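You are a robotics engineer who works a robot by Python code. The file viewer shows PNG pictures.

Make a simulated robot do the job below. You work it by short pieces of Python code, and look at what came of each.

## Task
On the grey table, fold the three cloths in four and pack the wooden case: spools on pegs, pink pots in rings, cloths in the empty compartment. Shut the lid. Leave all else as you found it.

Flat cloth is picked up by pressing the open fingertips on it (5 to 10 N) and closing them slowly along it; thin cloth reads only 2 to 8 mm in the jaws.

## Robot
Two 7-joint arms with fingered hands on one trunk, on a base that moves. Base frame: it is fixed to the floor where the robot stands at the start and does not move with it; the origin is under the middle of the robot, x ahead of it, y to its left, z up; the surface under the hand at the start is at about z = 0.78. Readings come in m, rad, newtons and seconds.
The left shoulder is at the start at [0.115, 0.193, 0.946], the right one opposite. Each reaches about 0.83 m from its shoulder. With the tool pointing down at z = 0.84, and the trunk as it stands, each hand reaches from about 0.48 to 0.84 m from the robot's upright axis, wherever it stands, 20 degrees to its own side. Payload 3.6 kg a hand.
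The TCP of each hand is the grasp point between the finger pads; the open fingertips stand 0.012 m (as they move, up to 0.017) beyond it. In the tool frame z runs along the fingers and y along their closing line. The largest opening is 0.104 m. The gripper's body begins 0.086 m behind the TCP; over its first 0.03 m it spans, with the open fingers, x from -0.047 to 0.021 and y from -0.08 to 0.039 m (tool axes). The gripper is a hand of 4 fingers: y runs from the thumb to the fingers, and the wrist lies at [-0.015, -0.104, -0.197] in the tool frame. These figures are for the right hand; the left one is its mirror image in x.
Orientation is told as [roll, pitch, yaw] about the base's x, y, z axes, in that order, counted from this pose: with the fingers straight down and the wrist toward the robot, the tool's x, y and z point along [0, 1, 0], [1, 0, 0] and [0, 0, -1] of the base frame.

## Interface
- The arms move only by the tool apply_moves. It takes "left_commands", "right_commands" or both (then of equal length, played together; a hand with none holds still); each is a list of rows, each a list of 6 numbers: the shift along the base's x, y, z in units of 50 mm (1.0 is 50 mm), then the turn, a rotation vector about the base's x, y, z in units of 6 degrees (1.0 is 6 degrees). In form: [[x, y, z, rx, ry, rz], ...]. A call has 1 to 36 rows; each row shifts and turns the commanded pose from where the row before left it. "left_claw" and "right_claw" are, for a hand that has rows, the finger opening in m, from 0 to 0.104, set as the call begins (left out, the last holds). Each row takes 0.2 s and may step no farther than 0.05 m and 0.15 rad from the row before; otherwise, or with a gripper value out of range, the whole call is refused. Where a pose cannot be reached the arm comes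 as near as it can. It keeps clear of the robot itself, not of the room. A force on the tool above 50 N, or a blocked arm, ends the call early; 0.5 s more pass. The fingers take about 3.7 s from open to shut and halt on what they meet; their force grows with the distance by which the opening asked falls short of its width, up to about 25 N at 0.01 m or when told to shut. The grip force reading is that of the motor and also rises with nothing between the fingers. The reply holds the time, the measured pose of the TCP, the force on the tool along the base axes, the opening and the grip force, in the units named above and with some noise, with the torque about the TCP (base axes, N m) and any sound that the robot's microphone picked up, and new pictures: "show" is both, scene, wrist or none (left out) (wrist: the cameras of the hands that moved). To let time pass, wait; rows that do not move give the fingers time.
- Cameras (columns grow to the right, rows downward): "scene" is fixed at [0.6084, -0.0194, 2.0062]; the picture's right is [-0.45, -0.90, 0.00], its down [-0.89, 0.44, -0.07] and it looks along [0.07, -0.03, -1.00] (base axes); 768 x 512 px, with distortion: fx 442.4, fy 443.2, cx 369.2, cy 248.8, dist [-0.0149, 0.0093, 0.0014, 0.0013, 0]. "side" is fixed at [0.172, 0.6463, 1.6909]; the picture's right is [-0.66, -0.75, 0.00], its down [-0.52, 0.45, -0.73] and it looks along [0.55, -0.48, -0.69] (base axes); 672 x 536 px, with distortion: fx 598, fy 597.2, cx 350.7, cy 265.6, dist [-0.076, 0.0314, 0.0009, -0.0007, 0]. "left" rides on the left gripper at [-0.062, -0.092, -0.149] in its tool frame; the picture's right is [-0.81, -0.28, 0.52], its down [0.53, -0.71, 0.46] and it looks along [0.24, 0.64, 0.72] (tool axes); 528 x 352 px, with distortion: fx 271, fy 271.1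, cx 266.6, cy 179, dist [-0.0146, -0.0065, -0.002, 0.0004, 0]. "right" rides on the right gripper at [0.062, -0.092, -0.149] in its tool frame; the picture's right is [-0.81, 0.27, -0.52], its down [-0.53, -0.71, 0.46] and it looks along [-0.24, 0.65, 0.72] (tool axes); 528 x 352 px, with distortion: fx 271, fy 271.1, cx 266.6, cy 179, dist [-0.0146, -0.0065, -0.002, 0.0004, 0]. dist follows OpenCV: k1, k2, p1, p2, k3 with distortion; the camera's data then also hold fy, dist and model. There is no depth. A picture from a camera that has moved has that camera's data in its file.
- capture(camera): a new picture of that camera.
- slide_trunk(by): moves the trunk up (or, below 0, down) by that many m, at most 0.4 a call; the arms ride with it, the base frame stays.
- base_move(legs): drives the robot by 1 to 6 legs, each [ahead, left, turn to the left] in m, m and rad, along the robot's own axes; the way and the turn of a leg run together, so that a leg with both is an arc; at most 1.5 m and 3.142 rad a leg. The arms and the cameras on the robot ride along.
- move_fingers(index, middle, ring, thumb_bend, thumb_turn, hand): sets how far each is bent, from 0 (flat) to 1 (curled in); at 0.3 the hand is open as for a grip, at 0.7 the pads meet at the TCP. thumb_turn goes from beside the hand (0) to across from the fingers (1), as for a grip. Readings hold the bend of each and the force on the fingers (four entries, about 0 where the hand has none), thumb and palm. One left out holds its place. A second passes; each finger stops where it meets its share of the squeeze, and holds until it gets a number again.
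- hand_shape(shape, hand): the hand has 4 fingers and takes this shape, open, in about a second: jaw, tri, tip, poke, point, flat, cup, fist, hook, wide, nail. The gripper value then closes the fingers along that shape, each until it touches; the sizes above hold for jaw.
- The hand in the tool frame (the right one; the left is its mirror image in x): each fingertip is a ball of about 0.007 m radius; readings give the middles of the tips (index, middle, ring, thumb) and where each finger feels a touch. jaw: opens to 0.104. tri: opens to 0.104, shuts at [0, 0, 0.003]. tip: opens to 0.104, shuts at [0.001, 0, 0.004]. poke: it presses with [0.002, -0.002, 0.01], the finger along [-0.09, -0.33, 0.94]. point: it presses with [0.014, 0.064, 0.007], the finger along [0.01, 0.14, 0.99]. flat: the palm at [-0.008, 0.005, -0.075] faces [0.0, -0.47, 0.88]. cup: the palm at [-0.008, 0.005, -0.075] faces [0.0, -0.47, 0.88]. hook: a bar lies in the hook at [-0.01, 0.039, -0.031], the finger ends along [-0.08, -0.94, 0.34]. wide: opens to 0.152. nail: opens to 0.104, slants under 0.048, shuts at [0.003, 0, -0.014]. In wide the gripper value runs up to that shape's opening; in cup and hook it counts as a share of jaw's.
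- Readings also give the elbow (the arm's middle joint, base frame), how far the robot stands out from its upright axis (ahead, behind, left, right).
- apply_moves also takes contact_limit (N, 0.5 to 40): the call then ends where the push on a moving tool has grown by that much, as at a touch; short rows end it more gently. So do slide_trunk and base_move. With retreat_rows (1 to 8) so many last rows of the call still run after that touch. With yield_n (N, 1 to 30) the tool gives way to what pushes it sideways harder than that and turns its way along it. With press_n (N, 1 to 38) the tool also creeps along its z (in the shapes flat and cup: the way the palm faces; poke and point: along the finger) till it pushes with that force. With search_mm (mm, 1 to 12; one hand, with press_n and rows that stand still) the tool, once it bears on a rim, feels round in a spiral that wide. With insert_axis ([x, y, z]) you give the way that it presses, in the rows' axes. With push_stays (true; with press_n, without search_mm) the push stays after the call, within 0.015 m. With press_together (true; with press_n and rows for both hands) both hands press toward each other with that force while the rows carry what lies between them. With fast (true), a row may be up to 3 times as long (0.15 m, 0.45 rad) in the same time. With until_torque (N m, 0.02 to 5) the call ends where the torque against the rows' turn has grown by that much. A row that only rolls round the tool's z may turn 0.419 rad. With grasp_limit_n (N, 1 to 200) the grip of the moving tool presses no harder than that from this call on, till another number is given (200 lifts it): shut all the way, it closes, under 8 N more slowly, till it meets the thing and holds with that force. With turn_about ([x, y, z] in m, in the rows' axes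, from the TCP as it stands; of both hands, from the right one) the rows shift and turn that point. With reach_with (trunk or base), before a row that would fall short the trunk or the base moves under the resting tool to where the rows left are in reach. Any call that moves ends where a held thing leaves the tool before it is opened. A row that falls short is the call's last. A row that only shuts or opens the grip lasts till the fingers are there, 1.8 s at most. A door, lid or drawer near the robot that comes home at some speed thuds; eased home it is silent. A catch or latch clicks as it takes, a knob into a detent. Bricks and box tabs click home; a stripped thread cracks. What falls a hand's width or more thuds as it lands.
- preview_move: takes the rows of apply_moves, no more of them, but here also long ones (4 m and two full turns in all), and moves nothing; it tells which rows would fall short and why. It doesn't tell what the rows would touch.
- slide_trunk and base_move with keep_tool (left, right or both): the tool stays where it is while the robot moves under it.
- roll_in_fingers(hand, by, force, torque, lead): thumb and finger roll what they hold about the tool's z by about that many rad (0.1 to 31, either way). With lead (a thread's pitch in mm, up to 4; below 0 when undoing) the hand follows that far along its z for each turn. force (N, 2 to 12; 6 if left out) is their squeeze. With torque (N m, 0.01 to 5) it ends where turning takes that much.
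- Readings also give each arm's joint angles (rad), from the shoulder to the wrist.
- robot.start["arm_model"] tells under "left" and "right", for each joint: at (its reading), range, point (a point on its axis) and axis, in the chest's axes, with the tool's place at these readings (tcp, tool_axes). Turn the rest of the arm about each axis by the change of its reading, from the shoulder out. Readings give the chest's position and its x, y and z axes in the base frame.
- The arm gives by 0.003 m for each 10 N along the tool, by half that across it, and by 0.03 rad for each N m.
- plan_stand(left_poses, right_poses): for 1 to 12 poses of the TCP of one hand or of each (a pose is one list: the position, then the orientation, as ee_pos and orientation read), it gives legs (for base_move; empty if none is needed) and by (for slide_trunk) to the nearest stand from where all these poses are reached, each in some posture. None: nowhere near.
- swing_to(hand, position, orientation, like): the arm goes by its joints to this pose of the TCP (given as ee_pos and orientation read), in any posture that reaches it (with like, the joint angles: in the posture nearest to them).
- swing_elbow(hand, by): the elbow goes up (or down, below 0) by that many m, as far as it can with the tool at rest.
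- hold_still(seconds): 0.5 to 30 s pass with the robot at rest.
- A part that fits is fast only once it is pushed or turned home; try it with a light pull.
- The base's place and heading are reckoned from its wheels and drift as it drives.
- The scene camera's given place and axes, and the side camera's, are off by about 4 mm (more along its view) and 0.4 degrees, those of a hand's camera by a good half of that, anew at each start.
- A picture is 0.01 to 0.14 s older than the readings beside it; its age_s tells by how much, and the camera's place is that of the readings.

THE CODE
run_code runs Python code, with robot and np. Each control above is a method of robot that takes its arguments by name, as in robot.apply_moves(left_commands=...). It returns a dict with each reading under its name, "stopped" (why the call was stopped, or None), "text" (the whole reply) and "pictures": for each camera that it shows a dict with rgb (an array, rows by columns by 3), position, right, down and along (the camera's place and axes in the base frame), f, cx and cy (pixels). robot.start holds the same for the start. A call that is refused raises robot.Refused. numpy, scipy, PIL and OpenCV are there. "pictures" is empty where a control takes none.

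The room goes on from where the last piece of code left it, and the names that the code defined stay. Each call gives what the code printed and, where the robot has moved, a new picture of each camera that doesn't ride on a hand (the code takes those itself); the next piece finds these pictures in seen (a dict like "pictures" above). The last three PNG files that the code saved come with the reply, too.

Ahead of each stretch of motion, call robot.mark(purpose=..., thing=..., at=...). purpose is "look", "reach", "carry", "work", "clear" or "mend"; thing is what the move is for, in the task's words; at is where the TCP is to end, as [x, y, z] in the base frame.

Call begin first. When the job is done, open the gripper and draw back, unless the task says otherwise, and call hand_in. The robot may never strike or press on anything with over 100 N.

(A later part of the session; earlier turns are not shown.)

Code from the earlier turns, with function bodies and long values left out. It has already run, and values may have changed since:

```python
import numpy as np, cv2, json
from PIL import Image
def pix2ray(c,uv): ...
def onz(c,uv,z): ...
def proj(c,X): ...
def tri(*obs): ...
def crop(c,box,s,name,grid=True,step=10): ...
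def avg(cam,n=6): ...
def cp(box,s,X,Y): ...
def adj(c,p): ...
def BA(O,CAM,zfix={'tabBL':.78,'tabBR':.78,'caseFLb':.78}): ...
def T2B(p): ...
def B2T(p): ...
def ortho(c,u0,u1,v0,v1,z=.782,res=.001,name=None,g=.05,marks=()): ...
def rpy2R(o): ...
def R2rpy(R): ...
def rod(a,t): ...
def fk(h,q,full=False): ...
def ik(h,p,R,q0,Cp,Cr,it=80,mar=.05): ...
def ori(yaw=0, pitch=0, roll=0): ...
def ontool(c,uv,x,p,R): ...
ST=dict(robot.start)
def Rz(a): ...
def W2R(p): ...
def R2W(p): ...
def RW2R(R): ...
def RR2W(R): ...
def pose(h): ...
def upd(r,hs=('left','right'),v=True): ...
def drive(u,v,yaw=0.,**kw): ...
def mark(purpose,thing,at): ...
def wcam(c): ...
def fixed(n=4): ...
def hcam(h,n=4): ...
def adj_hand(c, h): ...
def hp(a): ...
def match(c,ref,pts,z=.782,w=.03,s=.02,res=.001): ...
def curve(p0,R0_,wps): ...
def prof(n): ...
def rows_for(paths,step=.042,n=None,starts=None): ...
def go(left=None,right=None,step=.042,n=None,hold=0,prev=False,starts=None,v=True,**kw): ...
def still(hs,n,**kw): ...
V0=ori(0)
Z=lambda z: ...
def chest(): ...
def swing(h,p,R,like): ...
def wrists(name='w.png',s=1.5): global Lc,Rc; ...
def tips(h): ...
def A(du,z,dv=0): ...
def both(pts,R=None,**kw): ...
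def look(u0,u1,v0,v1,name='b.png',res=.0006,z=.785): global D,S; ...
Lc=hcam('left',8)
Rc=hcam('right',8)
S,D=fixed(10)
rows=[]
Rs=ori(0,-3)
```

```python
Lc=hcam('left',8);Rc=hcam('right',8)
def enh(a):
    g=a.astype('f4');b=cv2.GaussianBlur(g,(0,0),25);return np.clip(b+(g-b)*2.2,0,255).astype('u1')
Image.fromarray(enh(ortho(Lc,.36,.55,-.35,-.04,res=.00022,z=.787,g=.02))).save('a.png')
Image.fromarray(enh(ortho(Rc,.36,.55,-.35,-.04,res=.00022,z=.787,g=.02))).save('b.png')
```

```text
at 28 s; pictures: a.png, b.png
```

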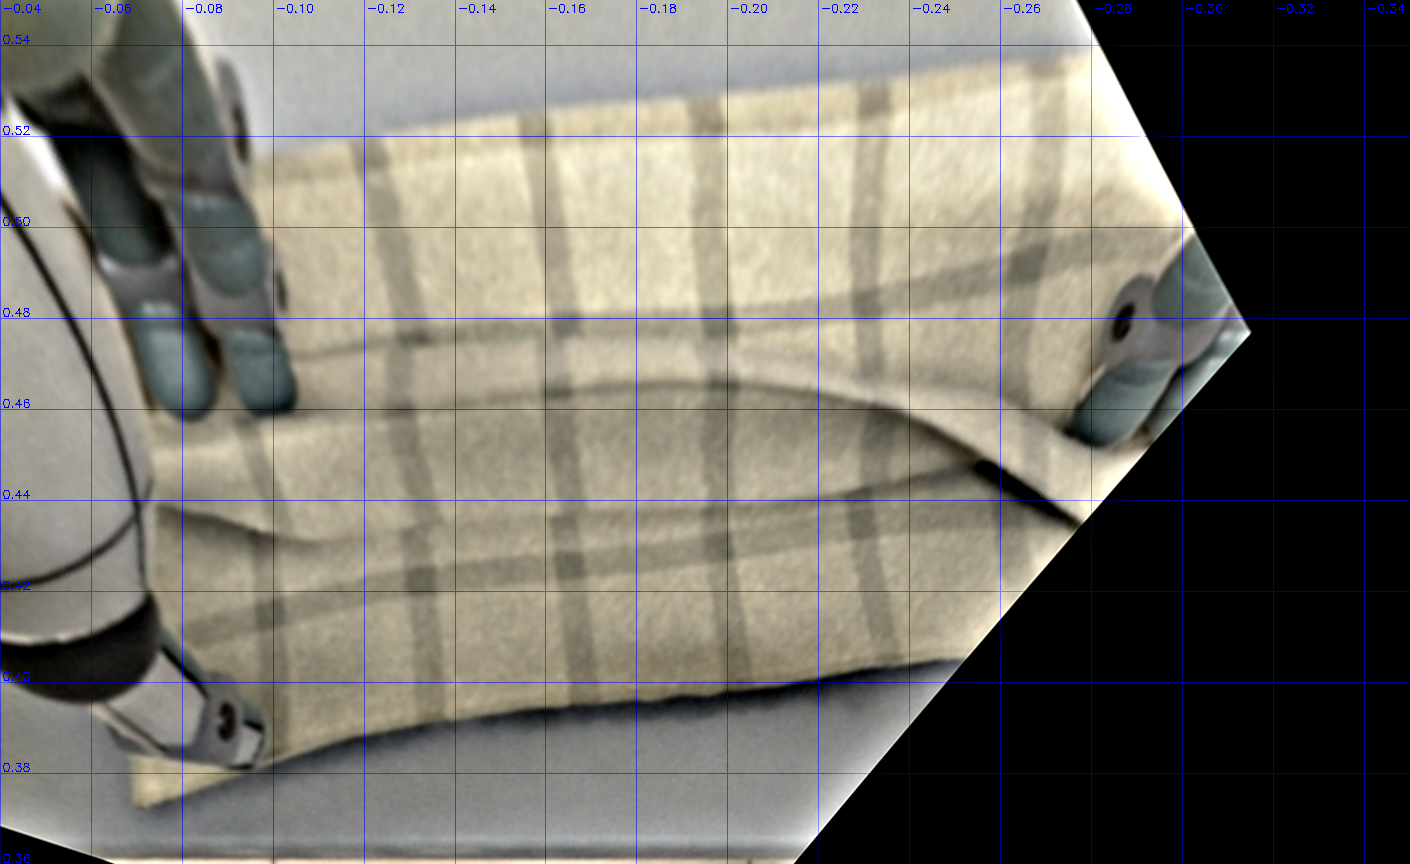

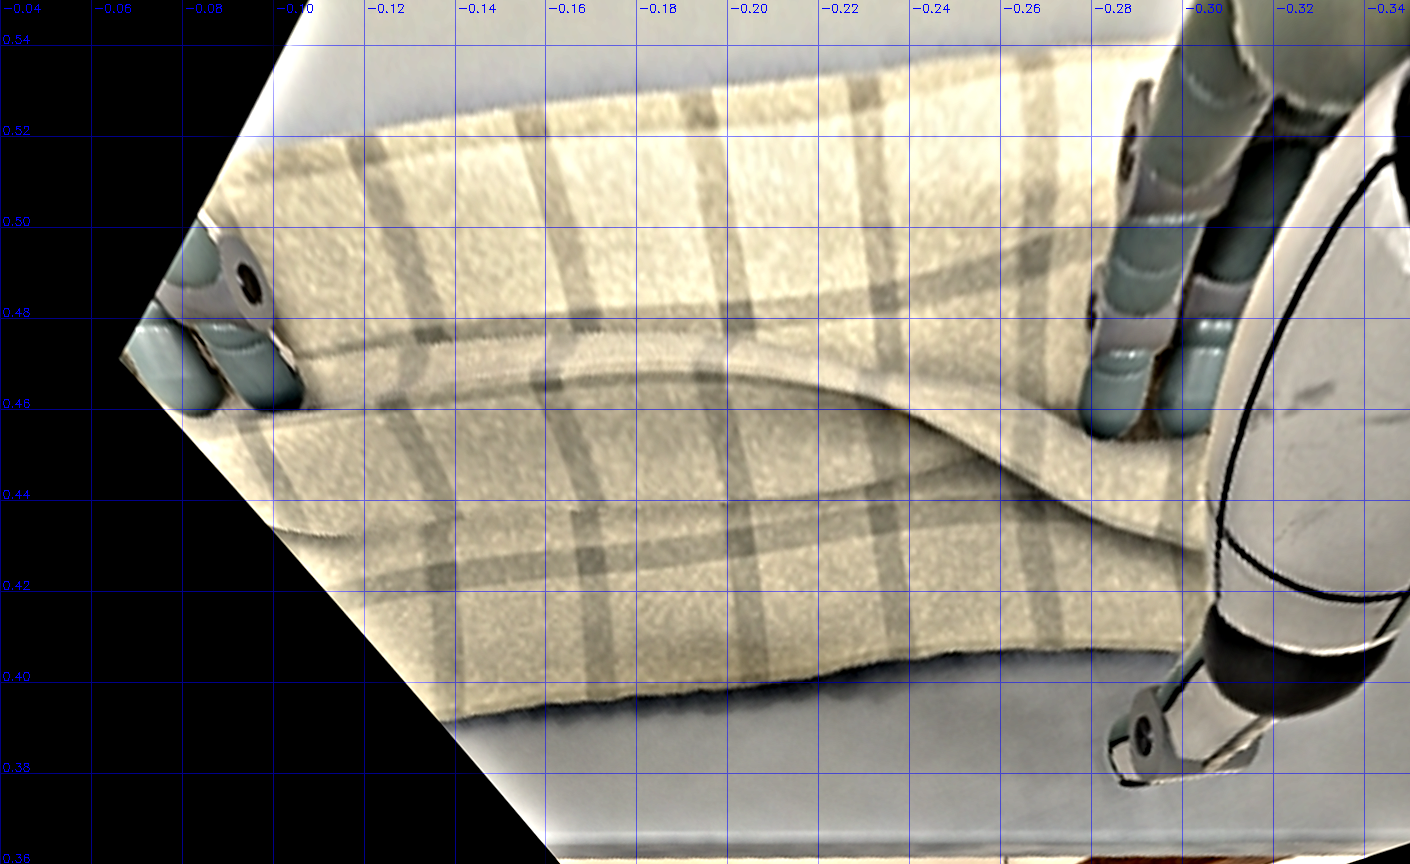

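```python
Rp=ori(6,-4)
pl=np.array([.5105-.007,-.087,0]);pr=np.array([.537-.007,-.301,0])
mark('mend','beige cloth',pl+Z(.80))
r=go(left=[([.432,-.097,.825],Rs),(pl+[-.006,0,.826],Rp),pl+Z(.809)],right=[([.428,-.29,.825],Rs),(pr+[-.006,0,.826],Rp),pr+Z(.809)],step=.03,left_claw=.019,right_claw=.019)
wrists()
def wortho(z=.787,name='a.png',du=.07,dv=.08,res=.0003):
    o=[]
    for h,c in(('left',Lc),('right',Rc)):
        p=pose(h)[0];o.append(ortho(c,p[0]-du,p[0]+du-1e-6,p[1]-dv,p[1]+dv-1e-6,res=res,z=z,g=.02,marks=tips(h)))
    Image.fromarray(np.hstack(o)).save(name)
wortho();print(tips('left').round(3),tips('right').round(3));look(.33,.6,-.38,-.02,res=.0005)
```

```text
t 30.2 stopped None
  left [ 0.5038 -0.0868  0.8094] [0.2 3.8 5.5] F [-0.3 -0.1  0. ] w 0.0196 g 0.1 ff [0.1, 0.0, 0.0, 0.0, 0.0, 0.1] q [ 2.32  0.59 -1.41  1.62  1.09 -1.49  1.1 ]
  right [ 0.5298 -0.3011  0.8088] [0.  4.2 6.4] F [-0.5  0.4  0.1] w 0.0169 g 0.1 ff [0.1, 0.1, 0.0, 0.1, 0.0, 0.0] q [ 2.53  0.57 -1.74  1.48 -1.78  1.16 -2.27]
  extra {"left joints allow a turn about the tool's z of": [1.92, -1.745], "right joints allow a turn about the tool's z of": [1.571, -0.349]}
[[ 0.521 -0.091  0.805]
 [ 0.518 -0.075  0.805]
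 [ 0.519 -0.057  0.808]
 [ 0.485 -0.088  0.808]] [[ 0.544 -0.293  0.804]
 [ 0.547 -0.31   0.803]
 [ 0.549 -0.326  0.807]
 [ 0.512 -0.303  0.807]]
at 30 s; pictures: scene, side, w.png, a.png, b.png
```

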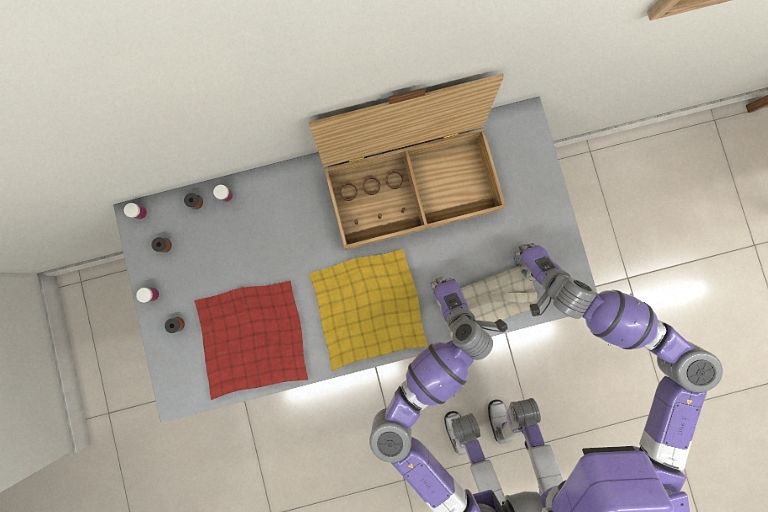

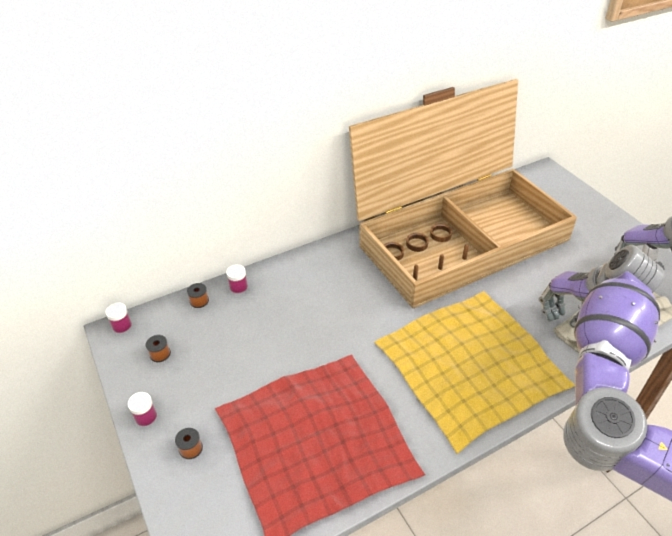

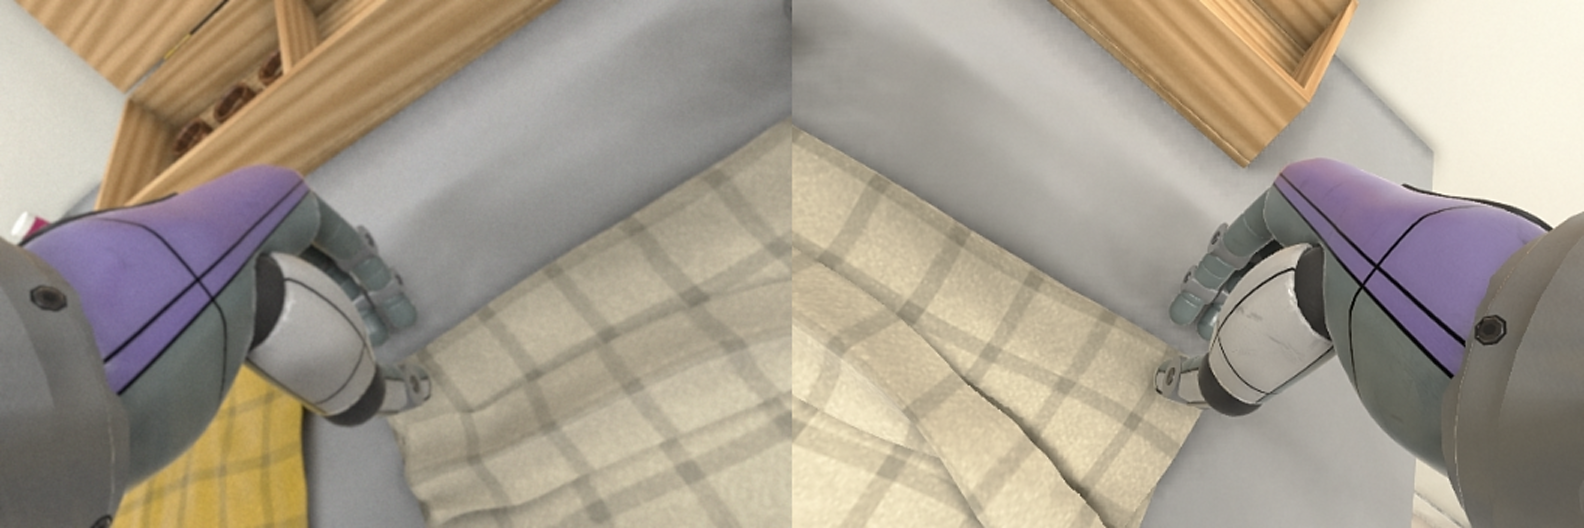

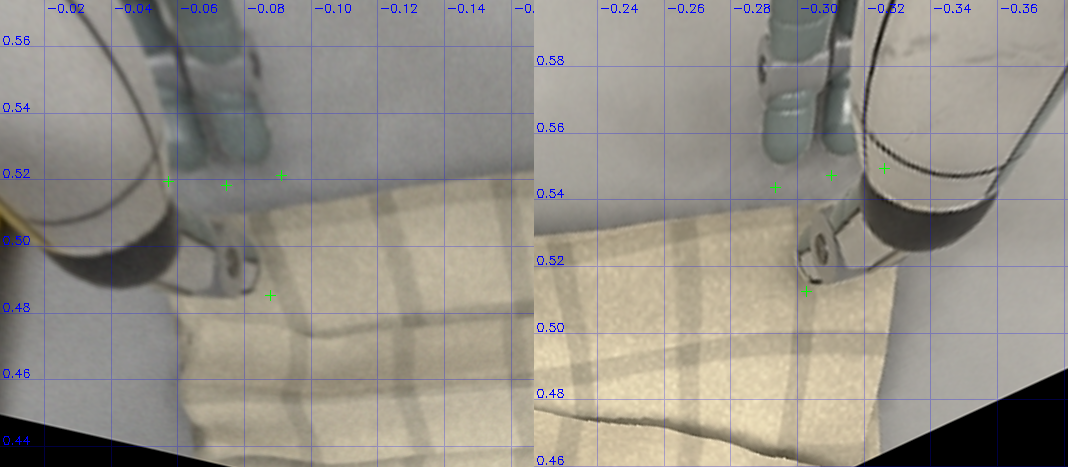

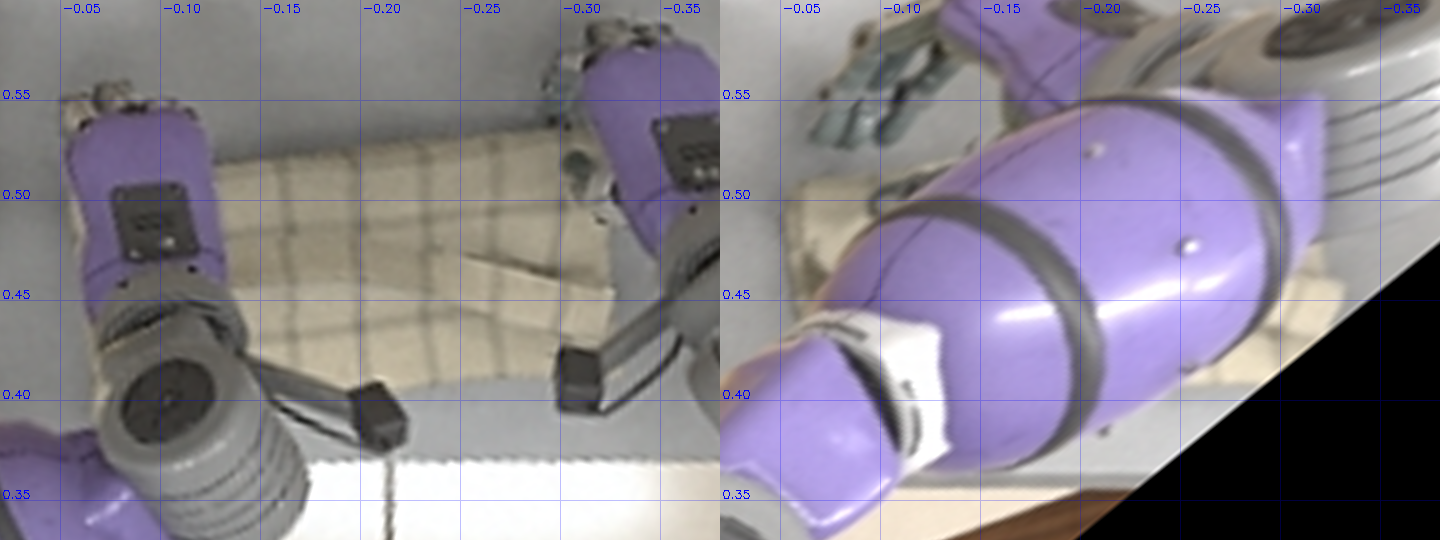

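```python
r=go(left=[pl+Z(.7975)],right=[pr+Z(.7975)],n=2)
r=still(('left','right'),4,press_n=6)
print(ST['left_moment'],ST['right_moment'])
r=still(('left','right'),5,press_n=6,left_claw=0.,right_claw=0.)
print(ST['left_fingertips'],ST['right_fingertips'])
wrists()
def pinchzoom(name='a.png'):
    a=crop(Lc,(200,130,400,300),4,name,grid=False);b=crop(Rc,(128,130,328,300),4,name,grid=False)
    Image.fromarray(np.hstack([a,b])).save(name)
pinchzoom()
```

```text
t 31.7 stopped None
  left [ 0.5028 -0.0874  0.7978] [0.2 3.7 5.5] F [-0.1 -0.1  0. ] w 0.0194 g 0.1 ff [0.0, 0.0, 0.0, 0.0, 0.0, 0.1] q [ 2.3   0.6  -1.42  1.64  1.07 -1.48  1.12]
  right [ 0.53   -0.3009  0.7975] [0.1 4.2 6.4] F [-0.2  0.1 -0.1] w 0.0169 g 0.0 ff [0.0, 0.0, 0.1, 0.0, 0.0, 0.1] q [ 2.51  0.57 -1.75  1.48 -1.8   1.15 -2.26]
  extra {"left joints allow a turn about the tool's z of": [1.92, -1.745], "right joints allow a turn about the tool's z of": [1.745, -0.524]}
t 33.0 stopped None
  left [ 0.503  -0.0876  0.7925] [0.  3.3 5.6] F [1.1 0.3 7. ] w 0.0194 g 0.0 ff [6.7, 0.1, 0.0, 0.1, 0.0, 0.0] q [ 2.28  0.6  -1.42  1.64  1.05 -1.47  1.13]
  right [ 0.5307 -0.3006  0.7935] [0.2 3.8 6.4] F [ 0.4 -0.2  5. ] w 0.0178 g 0.1 ff [3.3, 1.4, 0.0, 0.0, 0.0, 0.0] q [ 2.5   0.57 -1.75  1.49 -1.82  1.14 -2.25]
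  extra {'left_mean force': [0.49, -0.19, 2.84], 'left_touch': [[-0.01, 0.017, 0.0121], None, None, None], 'right_mean force': [0.17, -0.19, 3.2], 'right_touch': [[0.0098, 0.0161, 0.0124], [-0.0072, 0.0151, 0.0122], None, None], "left joints allow a turn about the tool's z of": [1.92, -1.745], "right joints allow a turn about the tool's z of": [1.745, -0.524]}
[-0.04, -0.12, 0.04] [0.01, -0.11, -0.01]
t 35.6 stopped None
  left [ 0.5019 -0.0881  0.793 ] [0.  3.6 5.5] F [-0.3 -1.9  6.4] w 0.0 g 24.9 ff [0.0, 0.0, 0.0, 0.0, 0.0, 0.0] q [ 2.28  0.6  -1.42  1.64  1.06 -1.47  1.12]
  right [ 0.5289 -0.2993  0.7936] [0.2 4.  6.4] F [-1.4  2.4  6. ] w 0.0 g 25.1 ff [0.1, 0.1, 0.1, 0.0, 0.0, 0.1] q [ 2.5   0.57 -1.75  1.49 -1.82  1.14 -2.25]
  extra {'left_mean force': [-0.6, -1.49, 5.84], 'right_mean force': [-0.84, 2.48, 5.3], "left joints allow a turn about the tool's z of": [1.92, -1.745], "right joints allow a turn about the tool's z of": [1.745, -0.524]}
[[-0.0083, 0.0044, 0.0052], [0.0102, 0.0017, 0.0043], [0.027, -0.0007, 0.001], [-0.0004, -0.0075, 0.0038]] [[0.0061, 0.0037, 0.004], [-0.0137, 0.0039, 0.004], [-0.0271, 0.0002, -0.0001], [-0.0019, -0.0051, 0.0037]]
at 36 s; pictures: scene, side, w.png, a.png
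```

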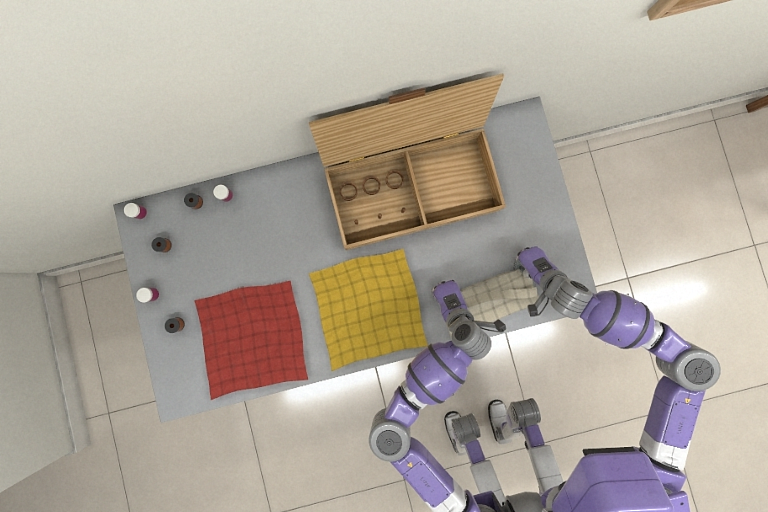

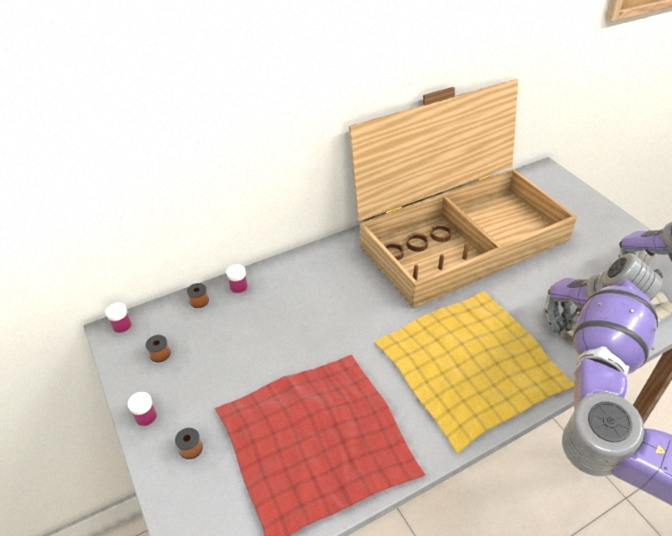

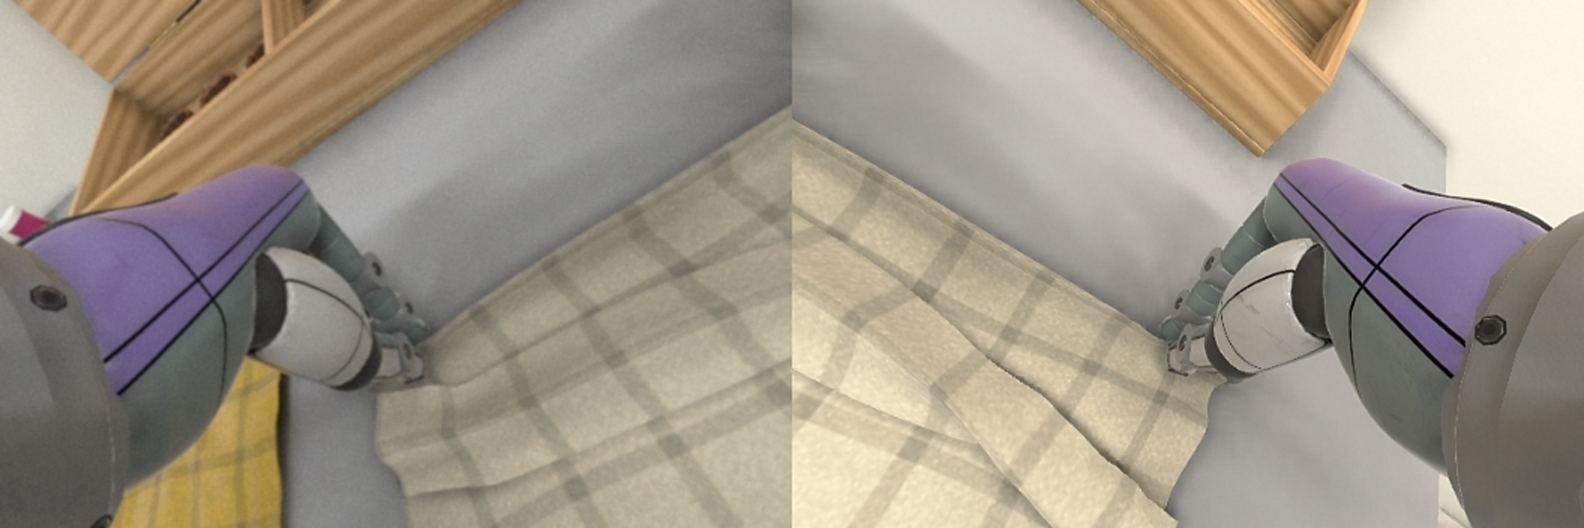

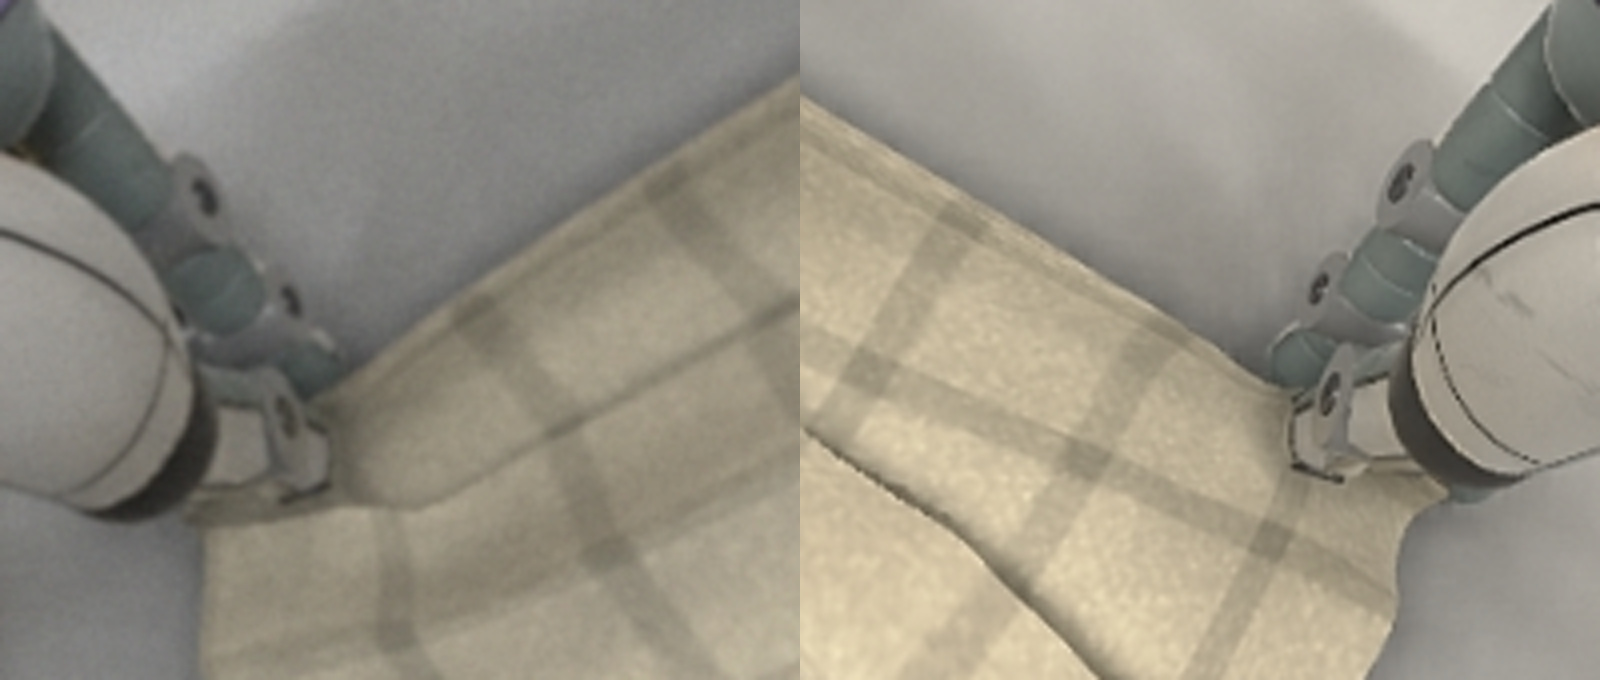

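```python
mark('mend','beige cloth',[.62,-.09,.95])
r=go(left=[([.51,-.089,.83],ori(5,-2)),([.55,-.09,.91],ori(2,0)),([.615,-.09,.955],V0)],right=[([.533,-.299,.83],ori(5,-2)),([.56,-.30,.91],ori(2,0)),([.615,-.301,.955],V0)],step=.028,hold=2)
wrists();S,D=fixed(3)
a=crop(S,(405,190,565,330),6,'c.png',grid=False);b=crop(D,(492,190,672,330),6,'c.png',grid=False)
Image.fromarray(np.hstack([a,b])).save('c.png')
```

```text
t 38.1 stopped None
  left [ 0.6147 -0.0896  0.9514] [0.5 0.2 0.3] F [-0.3 -1.5 -0.3] w 0.0 g 24.8 ff [0.0, 0.0, 0.0, 0.0, 0.0, 0.0] q [ 2.56  0.19 -1.3   0.69  1.18 -1.42  0.48]
  right [ 0.6153 -0.3024  0.9513] [0.2 0.  0.1] F [-0.1  1.4 -0.2] w 0.0 g 25.0 ff [0.0, 0.0, 0.0, 0.0, 0.0, 0.0] q [ 2.66  0.22 -1.61  0.7  -1.67  1.3  -2.64]
  extra {'left_mean force': [-0.26, -1.5, -0.06], 'right_mean force': [0.18, 1.28, -0.16], "left joints allow a turn about the tool's z of": [0.524, -0.524], "right joints allow a turn about the tool's z of": [0.524, -0.175]}
at 40 s; pictures: scene, side, w.png
```

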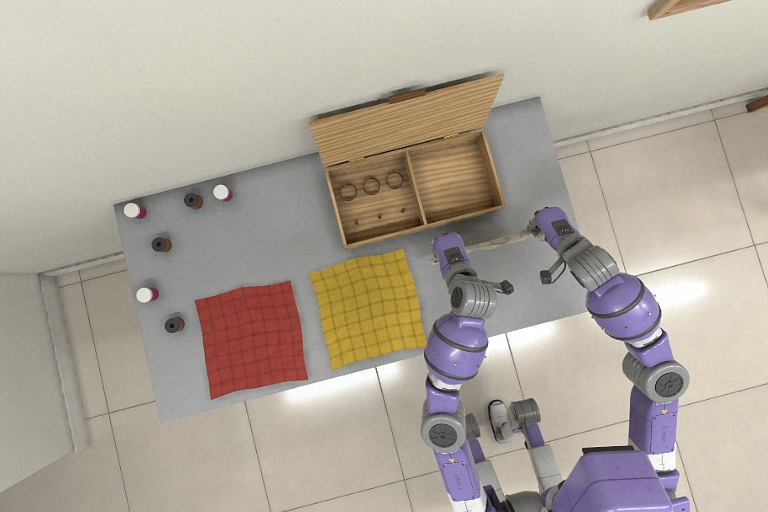

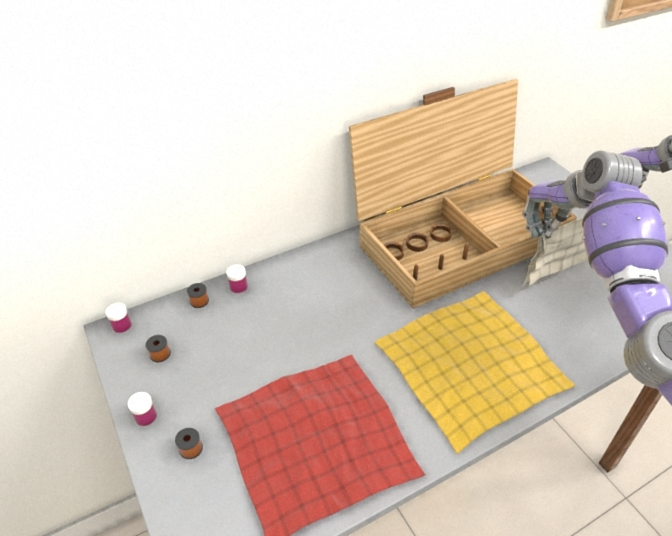

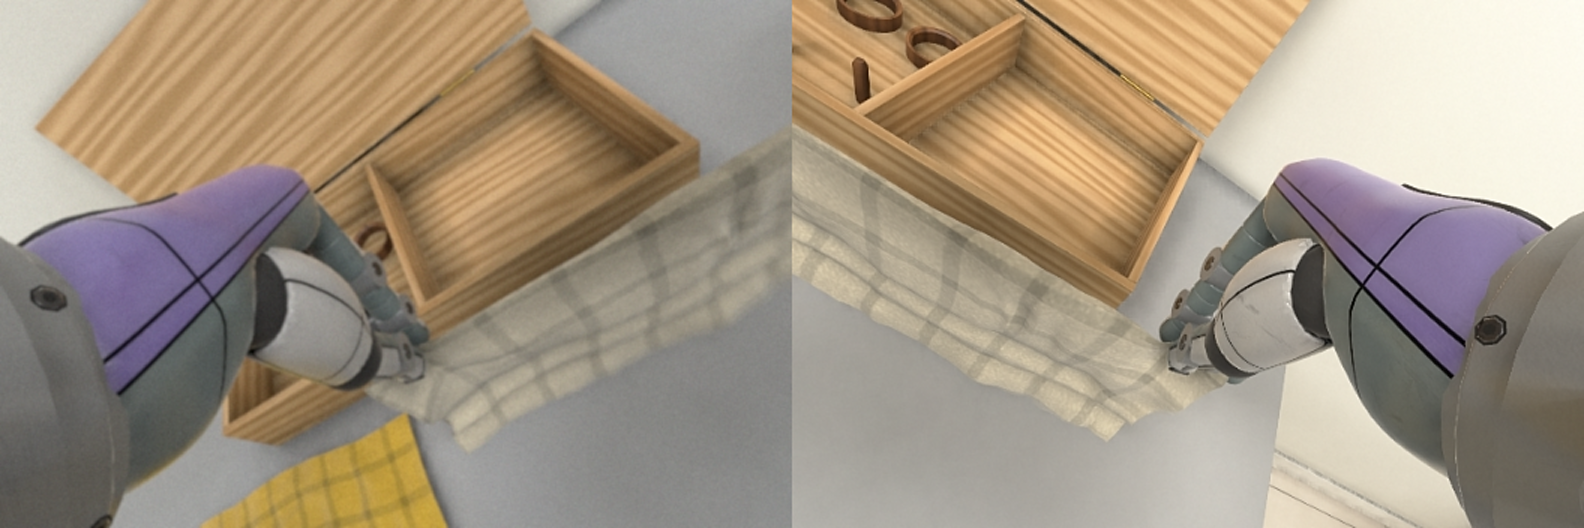

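```python
Lc=hcam('left',8);Rc=hcam('right',8);S,D=fixed(8)
a=crop(enh(Lc['rgb']),(230,80,528,320),3,'a.png',grid=False);b=crop(enh(Rc['rgb']),(0,80,300,320),3,'a.png',grid=False)
Image.fromarray(np.hstack([a,b])).save('a.png')
crop(D,(500,180,620,310),8,'b.png')
def vplane(c,u,v0,v1,z0,z1,res=.0004):
    vs=np.arange(v1,v0,-res);zs=np.arange(z1,z0,-res);Zz,V=np.meshgrid(zs,vs,indexing='ij')
    p=proj(c,T2B(np.c_[np.full(V.size,u),V.ravel(),Zz.ravel()])).astype('f4')
    a=cv2.remap(c['rgb'],p[:,0].reshape(V.shape),p[:,1].reshape(V.shape),cv2.INTER_CUBIC)
    for z in np.arange(np.ceil(z0/.02)*.02,z1,.02): cv2.putText(a,'-%.2f'%z,(0,int((z1-z)/res)+3),0,.4,(0,0,255),1)
    return a
Image.fromarray(np.hstack([vplane(c,.612,-.35,-.04,.76,.96,.0006) for c in(Lc,Rc,D)])).save('c.png')
```

```text
at 40 s; pictures: a.png, b.png, c.png
```

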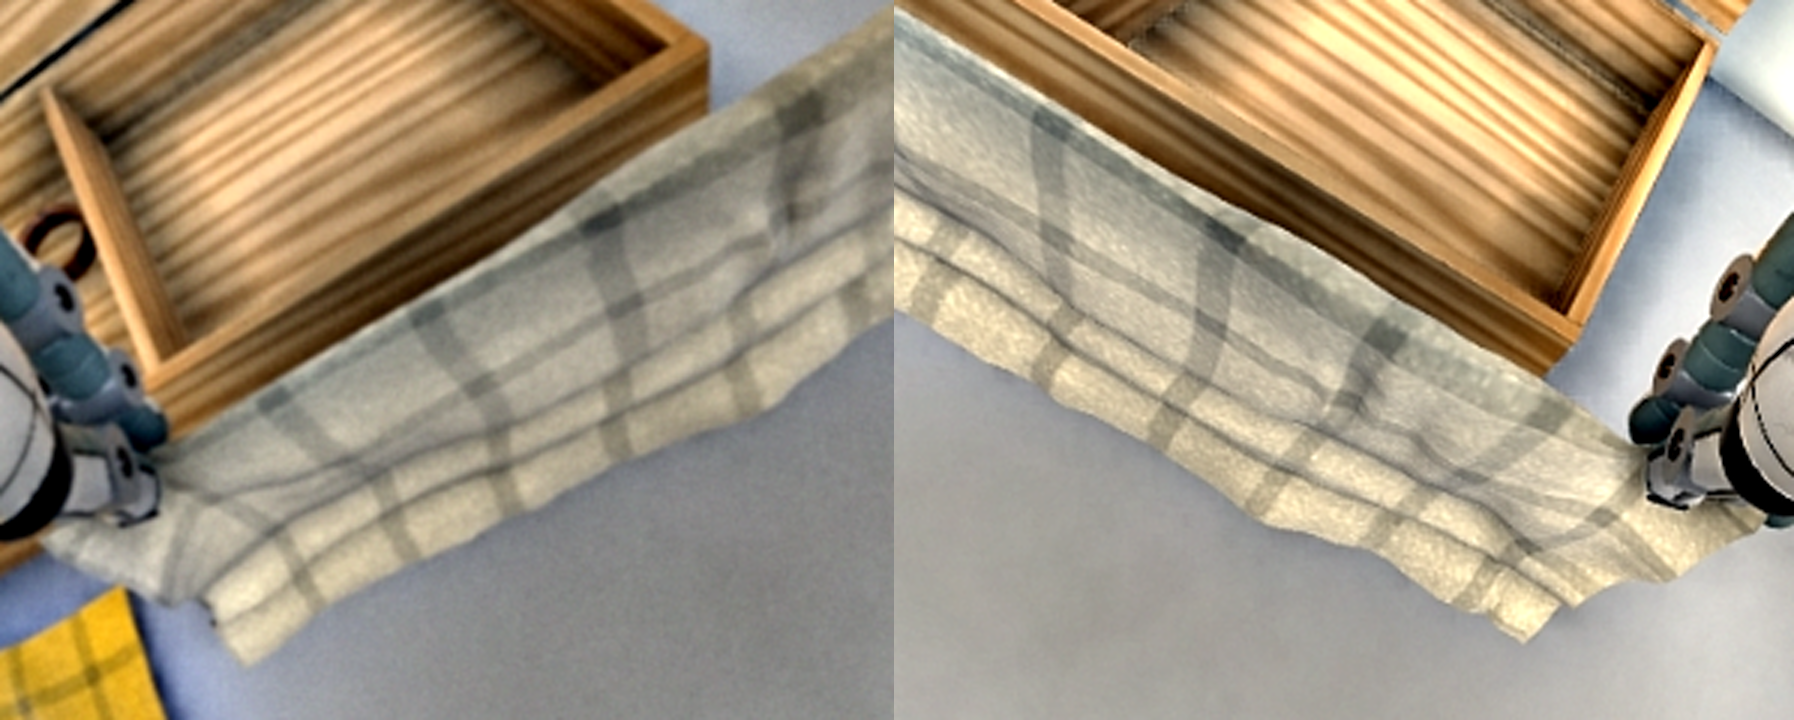

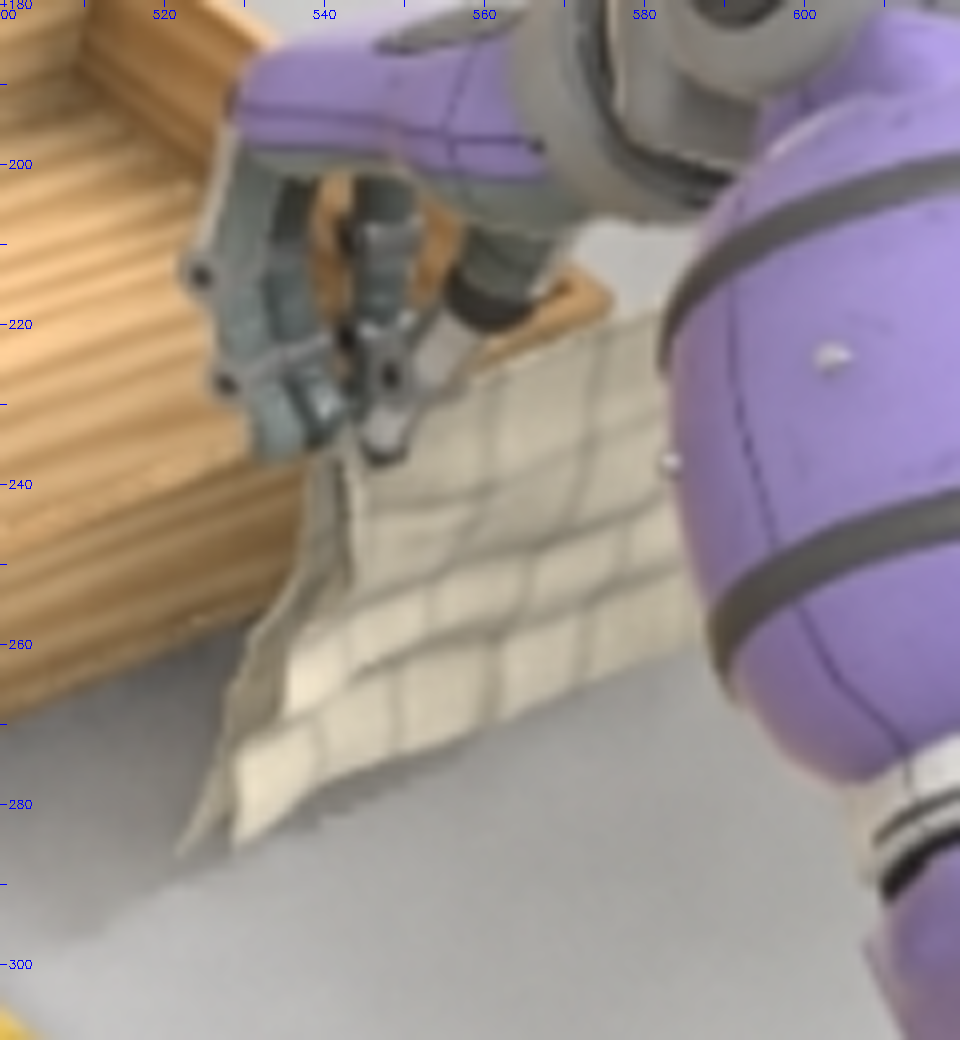

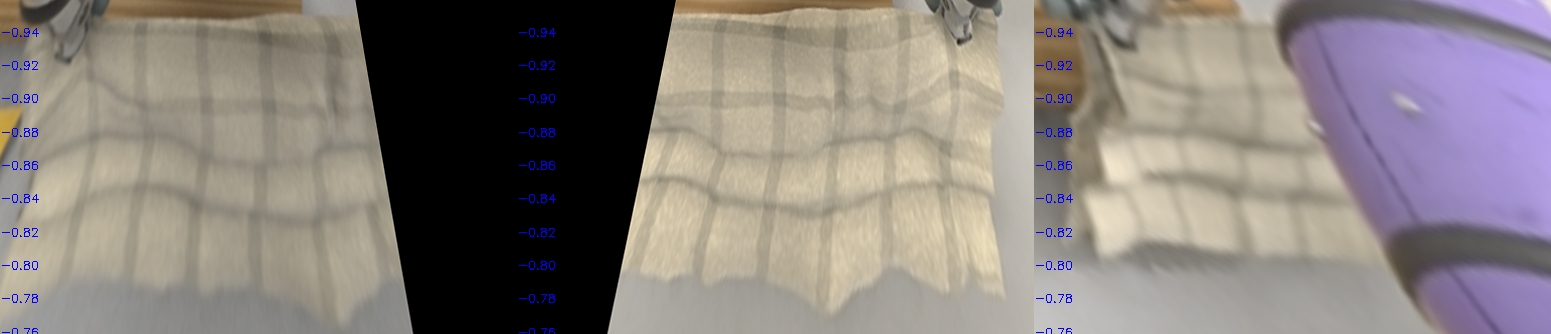

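```python
mark('work','beige cloth',[.465,-.09,.812])
def lay(vl,vr,u0,pit=28,zt=.928,**kw):
    W=[(u0-.008,zt,0),(u0-.035,zt-.015,4),(u0-.09,.865,15),(u0-.15,.812,pit)]
    return go(left=[([u,vl,z],ori(0,p)) for u,z,p in W],right=[([u,vr,z],ori(0,p)) for u,z,p in W],step=.022,**kw)
r=lay(-.09,-.3015,.615)
wrists();look(.38,.7,-.38,-.02,res=.0005)
```

```text
t 43.1 stopped None
  left [ 0.4651 -0.0904  0.8116] [ -0.1 -27.9  -0.2] F [-0.3 -1.2 -0.6] w 0.0 g 24.6 ff [0.0, 0.0, 0.0, 0.1, 0.0, 0.0] q [ 2.18  0.81 -1.49  2.21  0.4  -1.43  1.45]
  right [ 0.4651 -0.302   0.8114] [  0.4 -27.7  -0.3] F [ 0.1  1.  -0.5] w 0.0 g 25.3 ff [0.0, 0.0, 0.0, 0.1, 0.1, 0.1] q [ 2.52  0.79 -1.88  2.22 -2.68  1.32 -1.45]
  extra {"left joints allow a turn about the tool's z of": [4.189, -1.571], "right joints allow a turn about the tool's z of": [5.236, -1.047]}
at 43 s; pictures: scene, side, w.png, b.png
```

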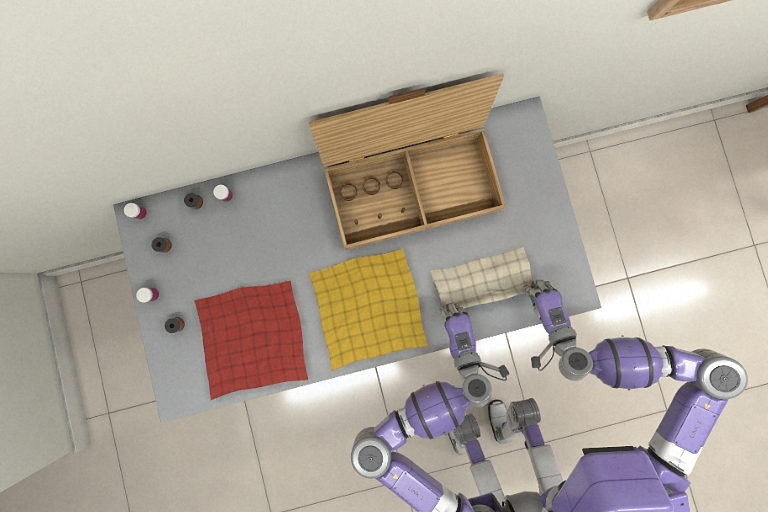

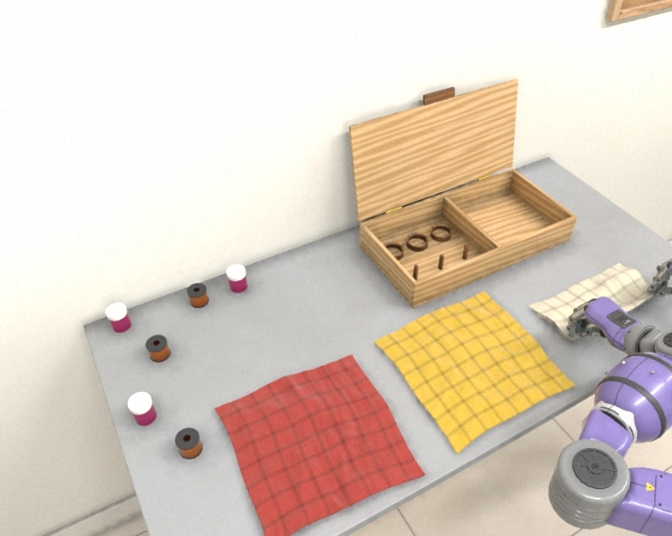

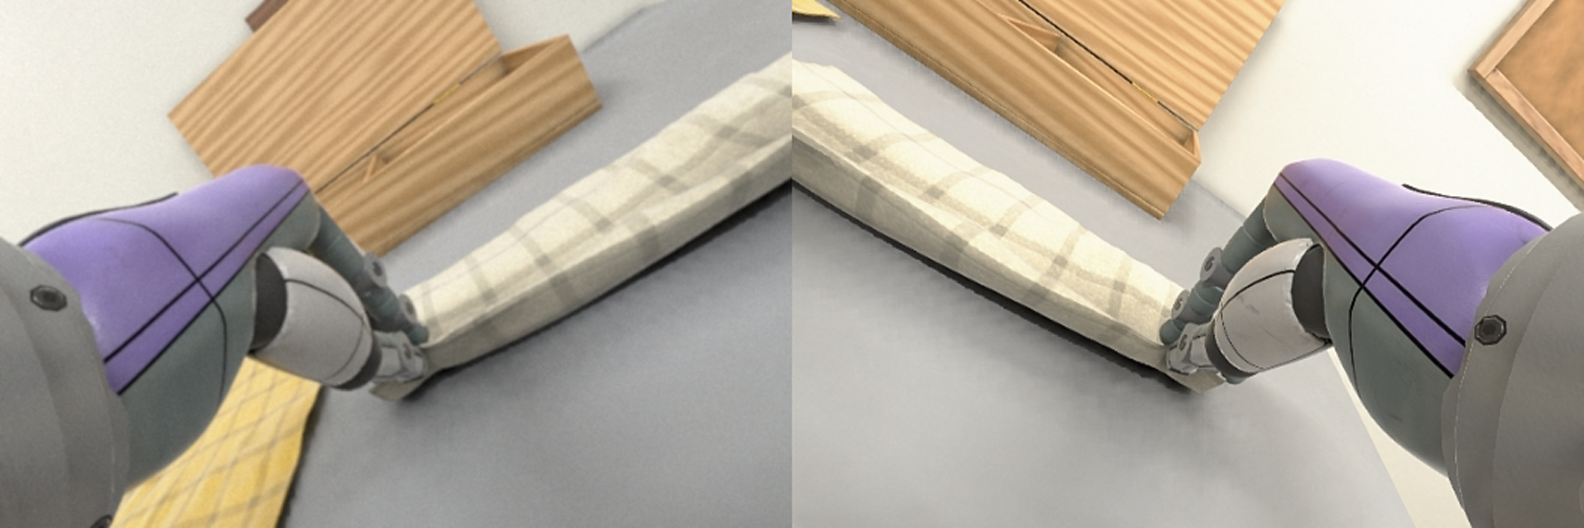

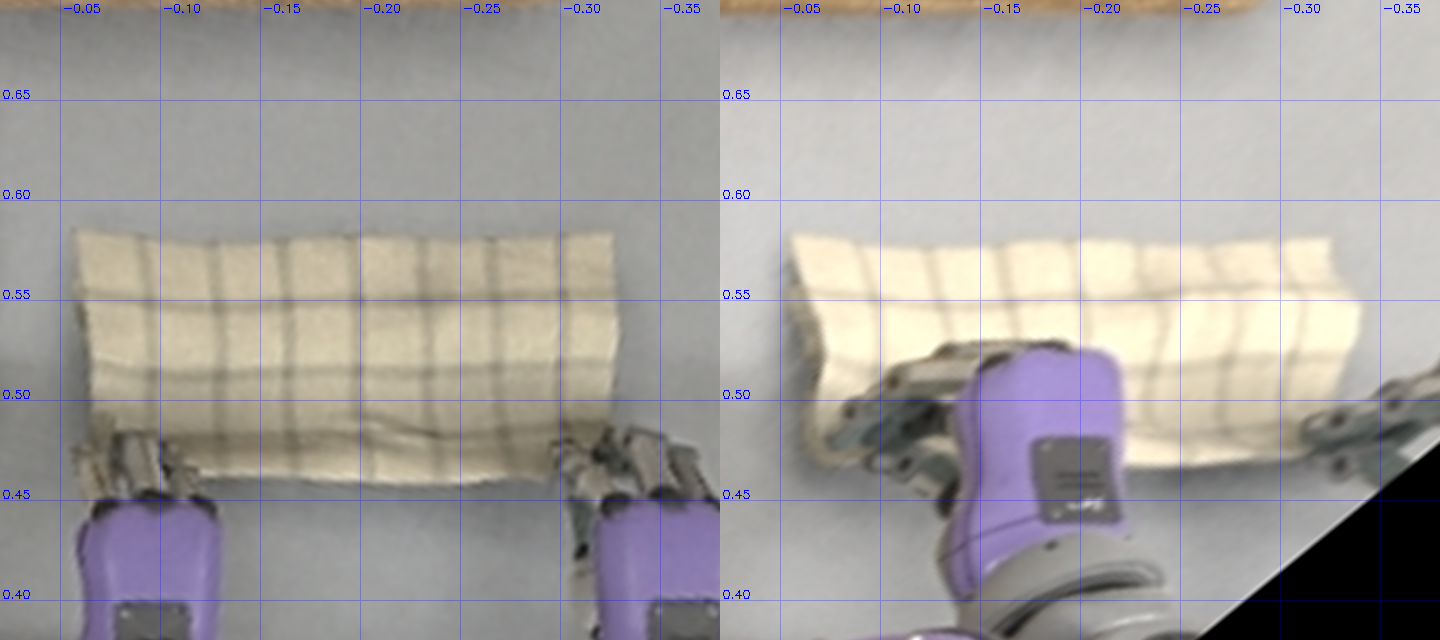

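```python
S,D=fixed(10)
crop(enh(D['rgb']),(520,255,660,350),10,'a.png')
crop(enh(S['rgb']),(420,235,550,320),10,'b.png')
```

```text
at 43 s; pictures: a.png, b.png
```

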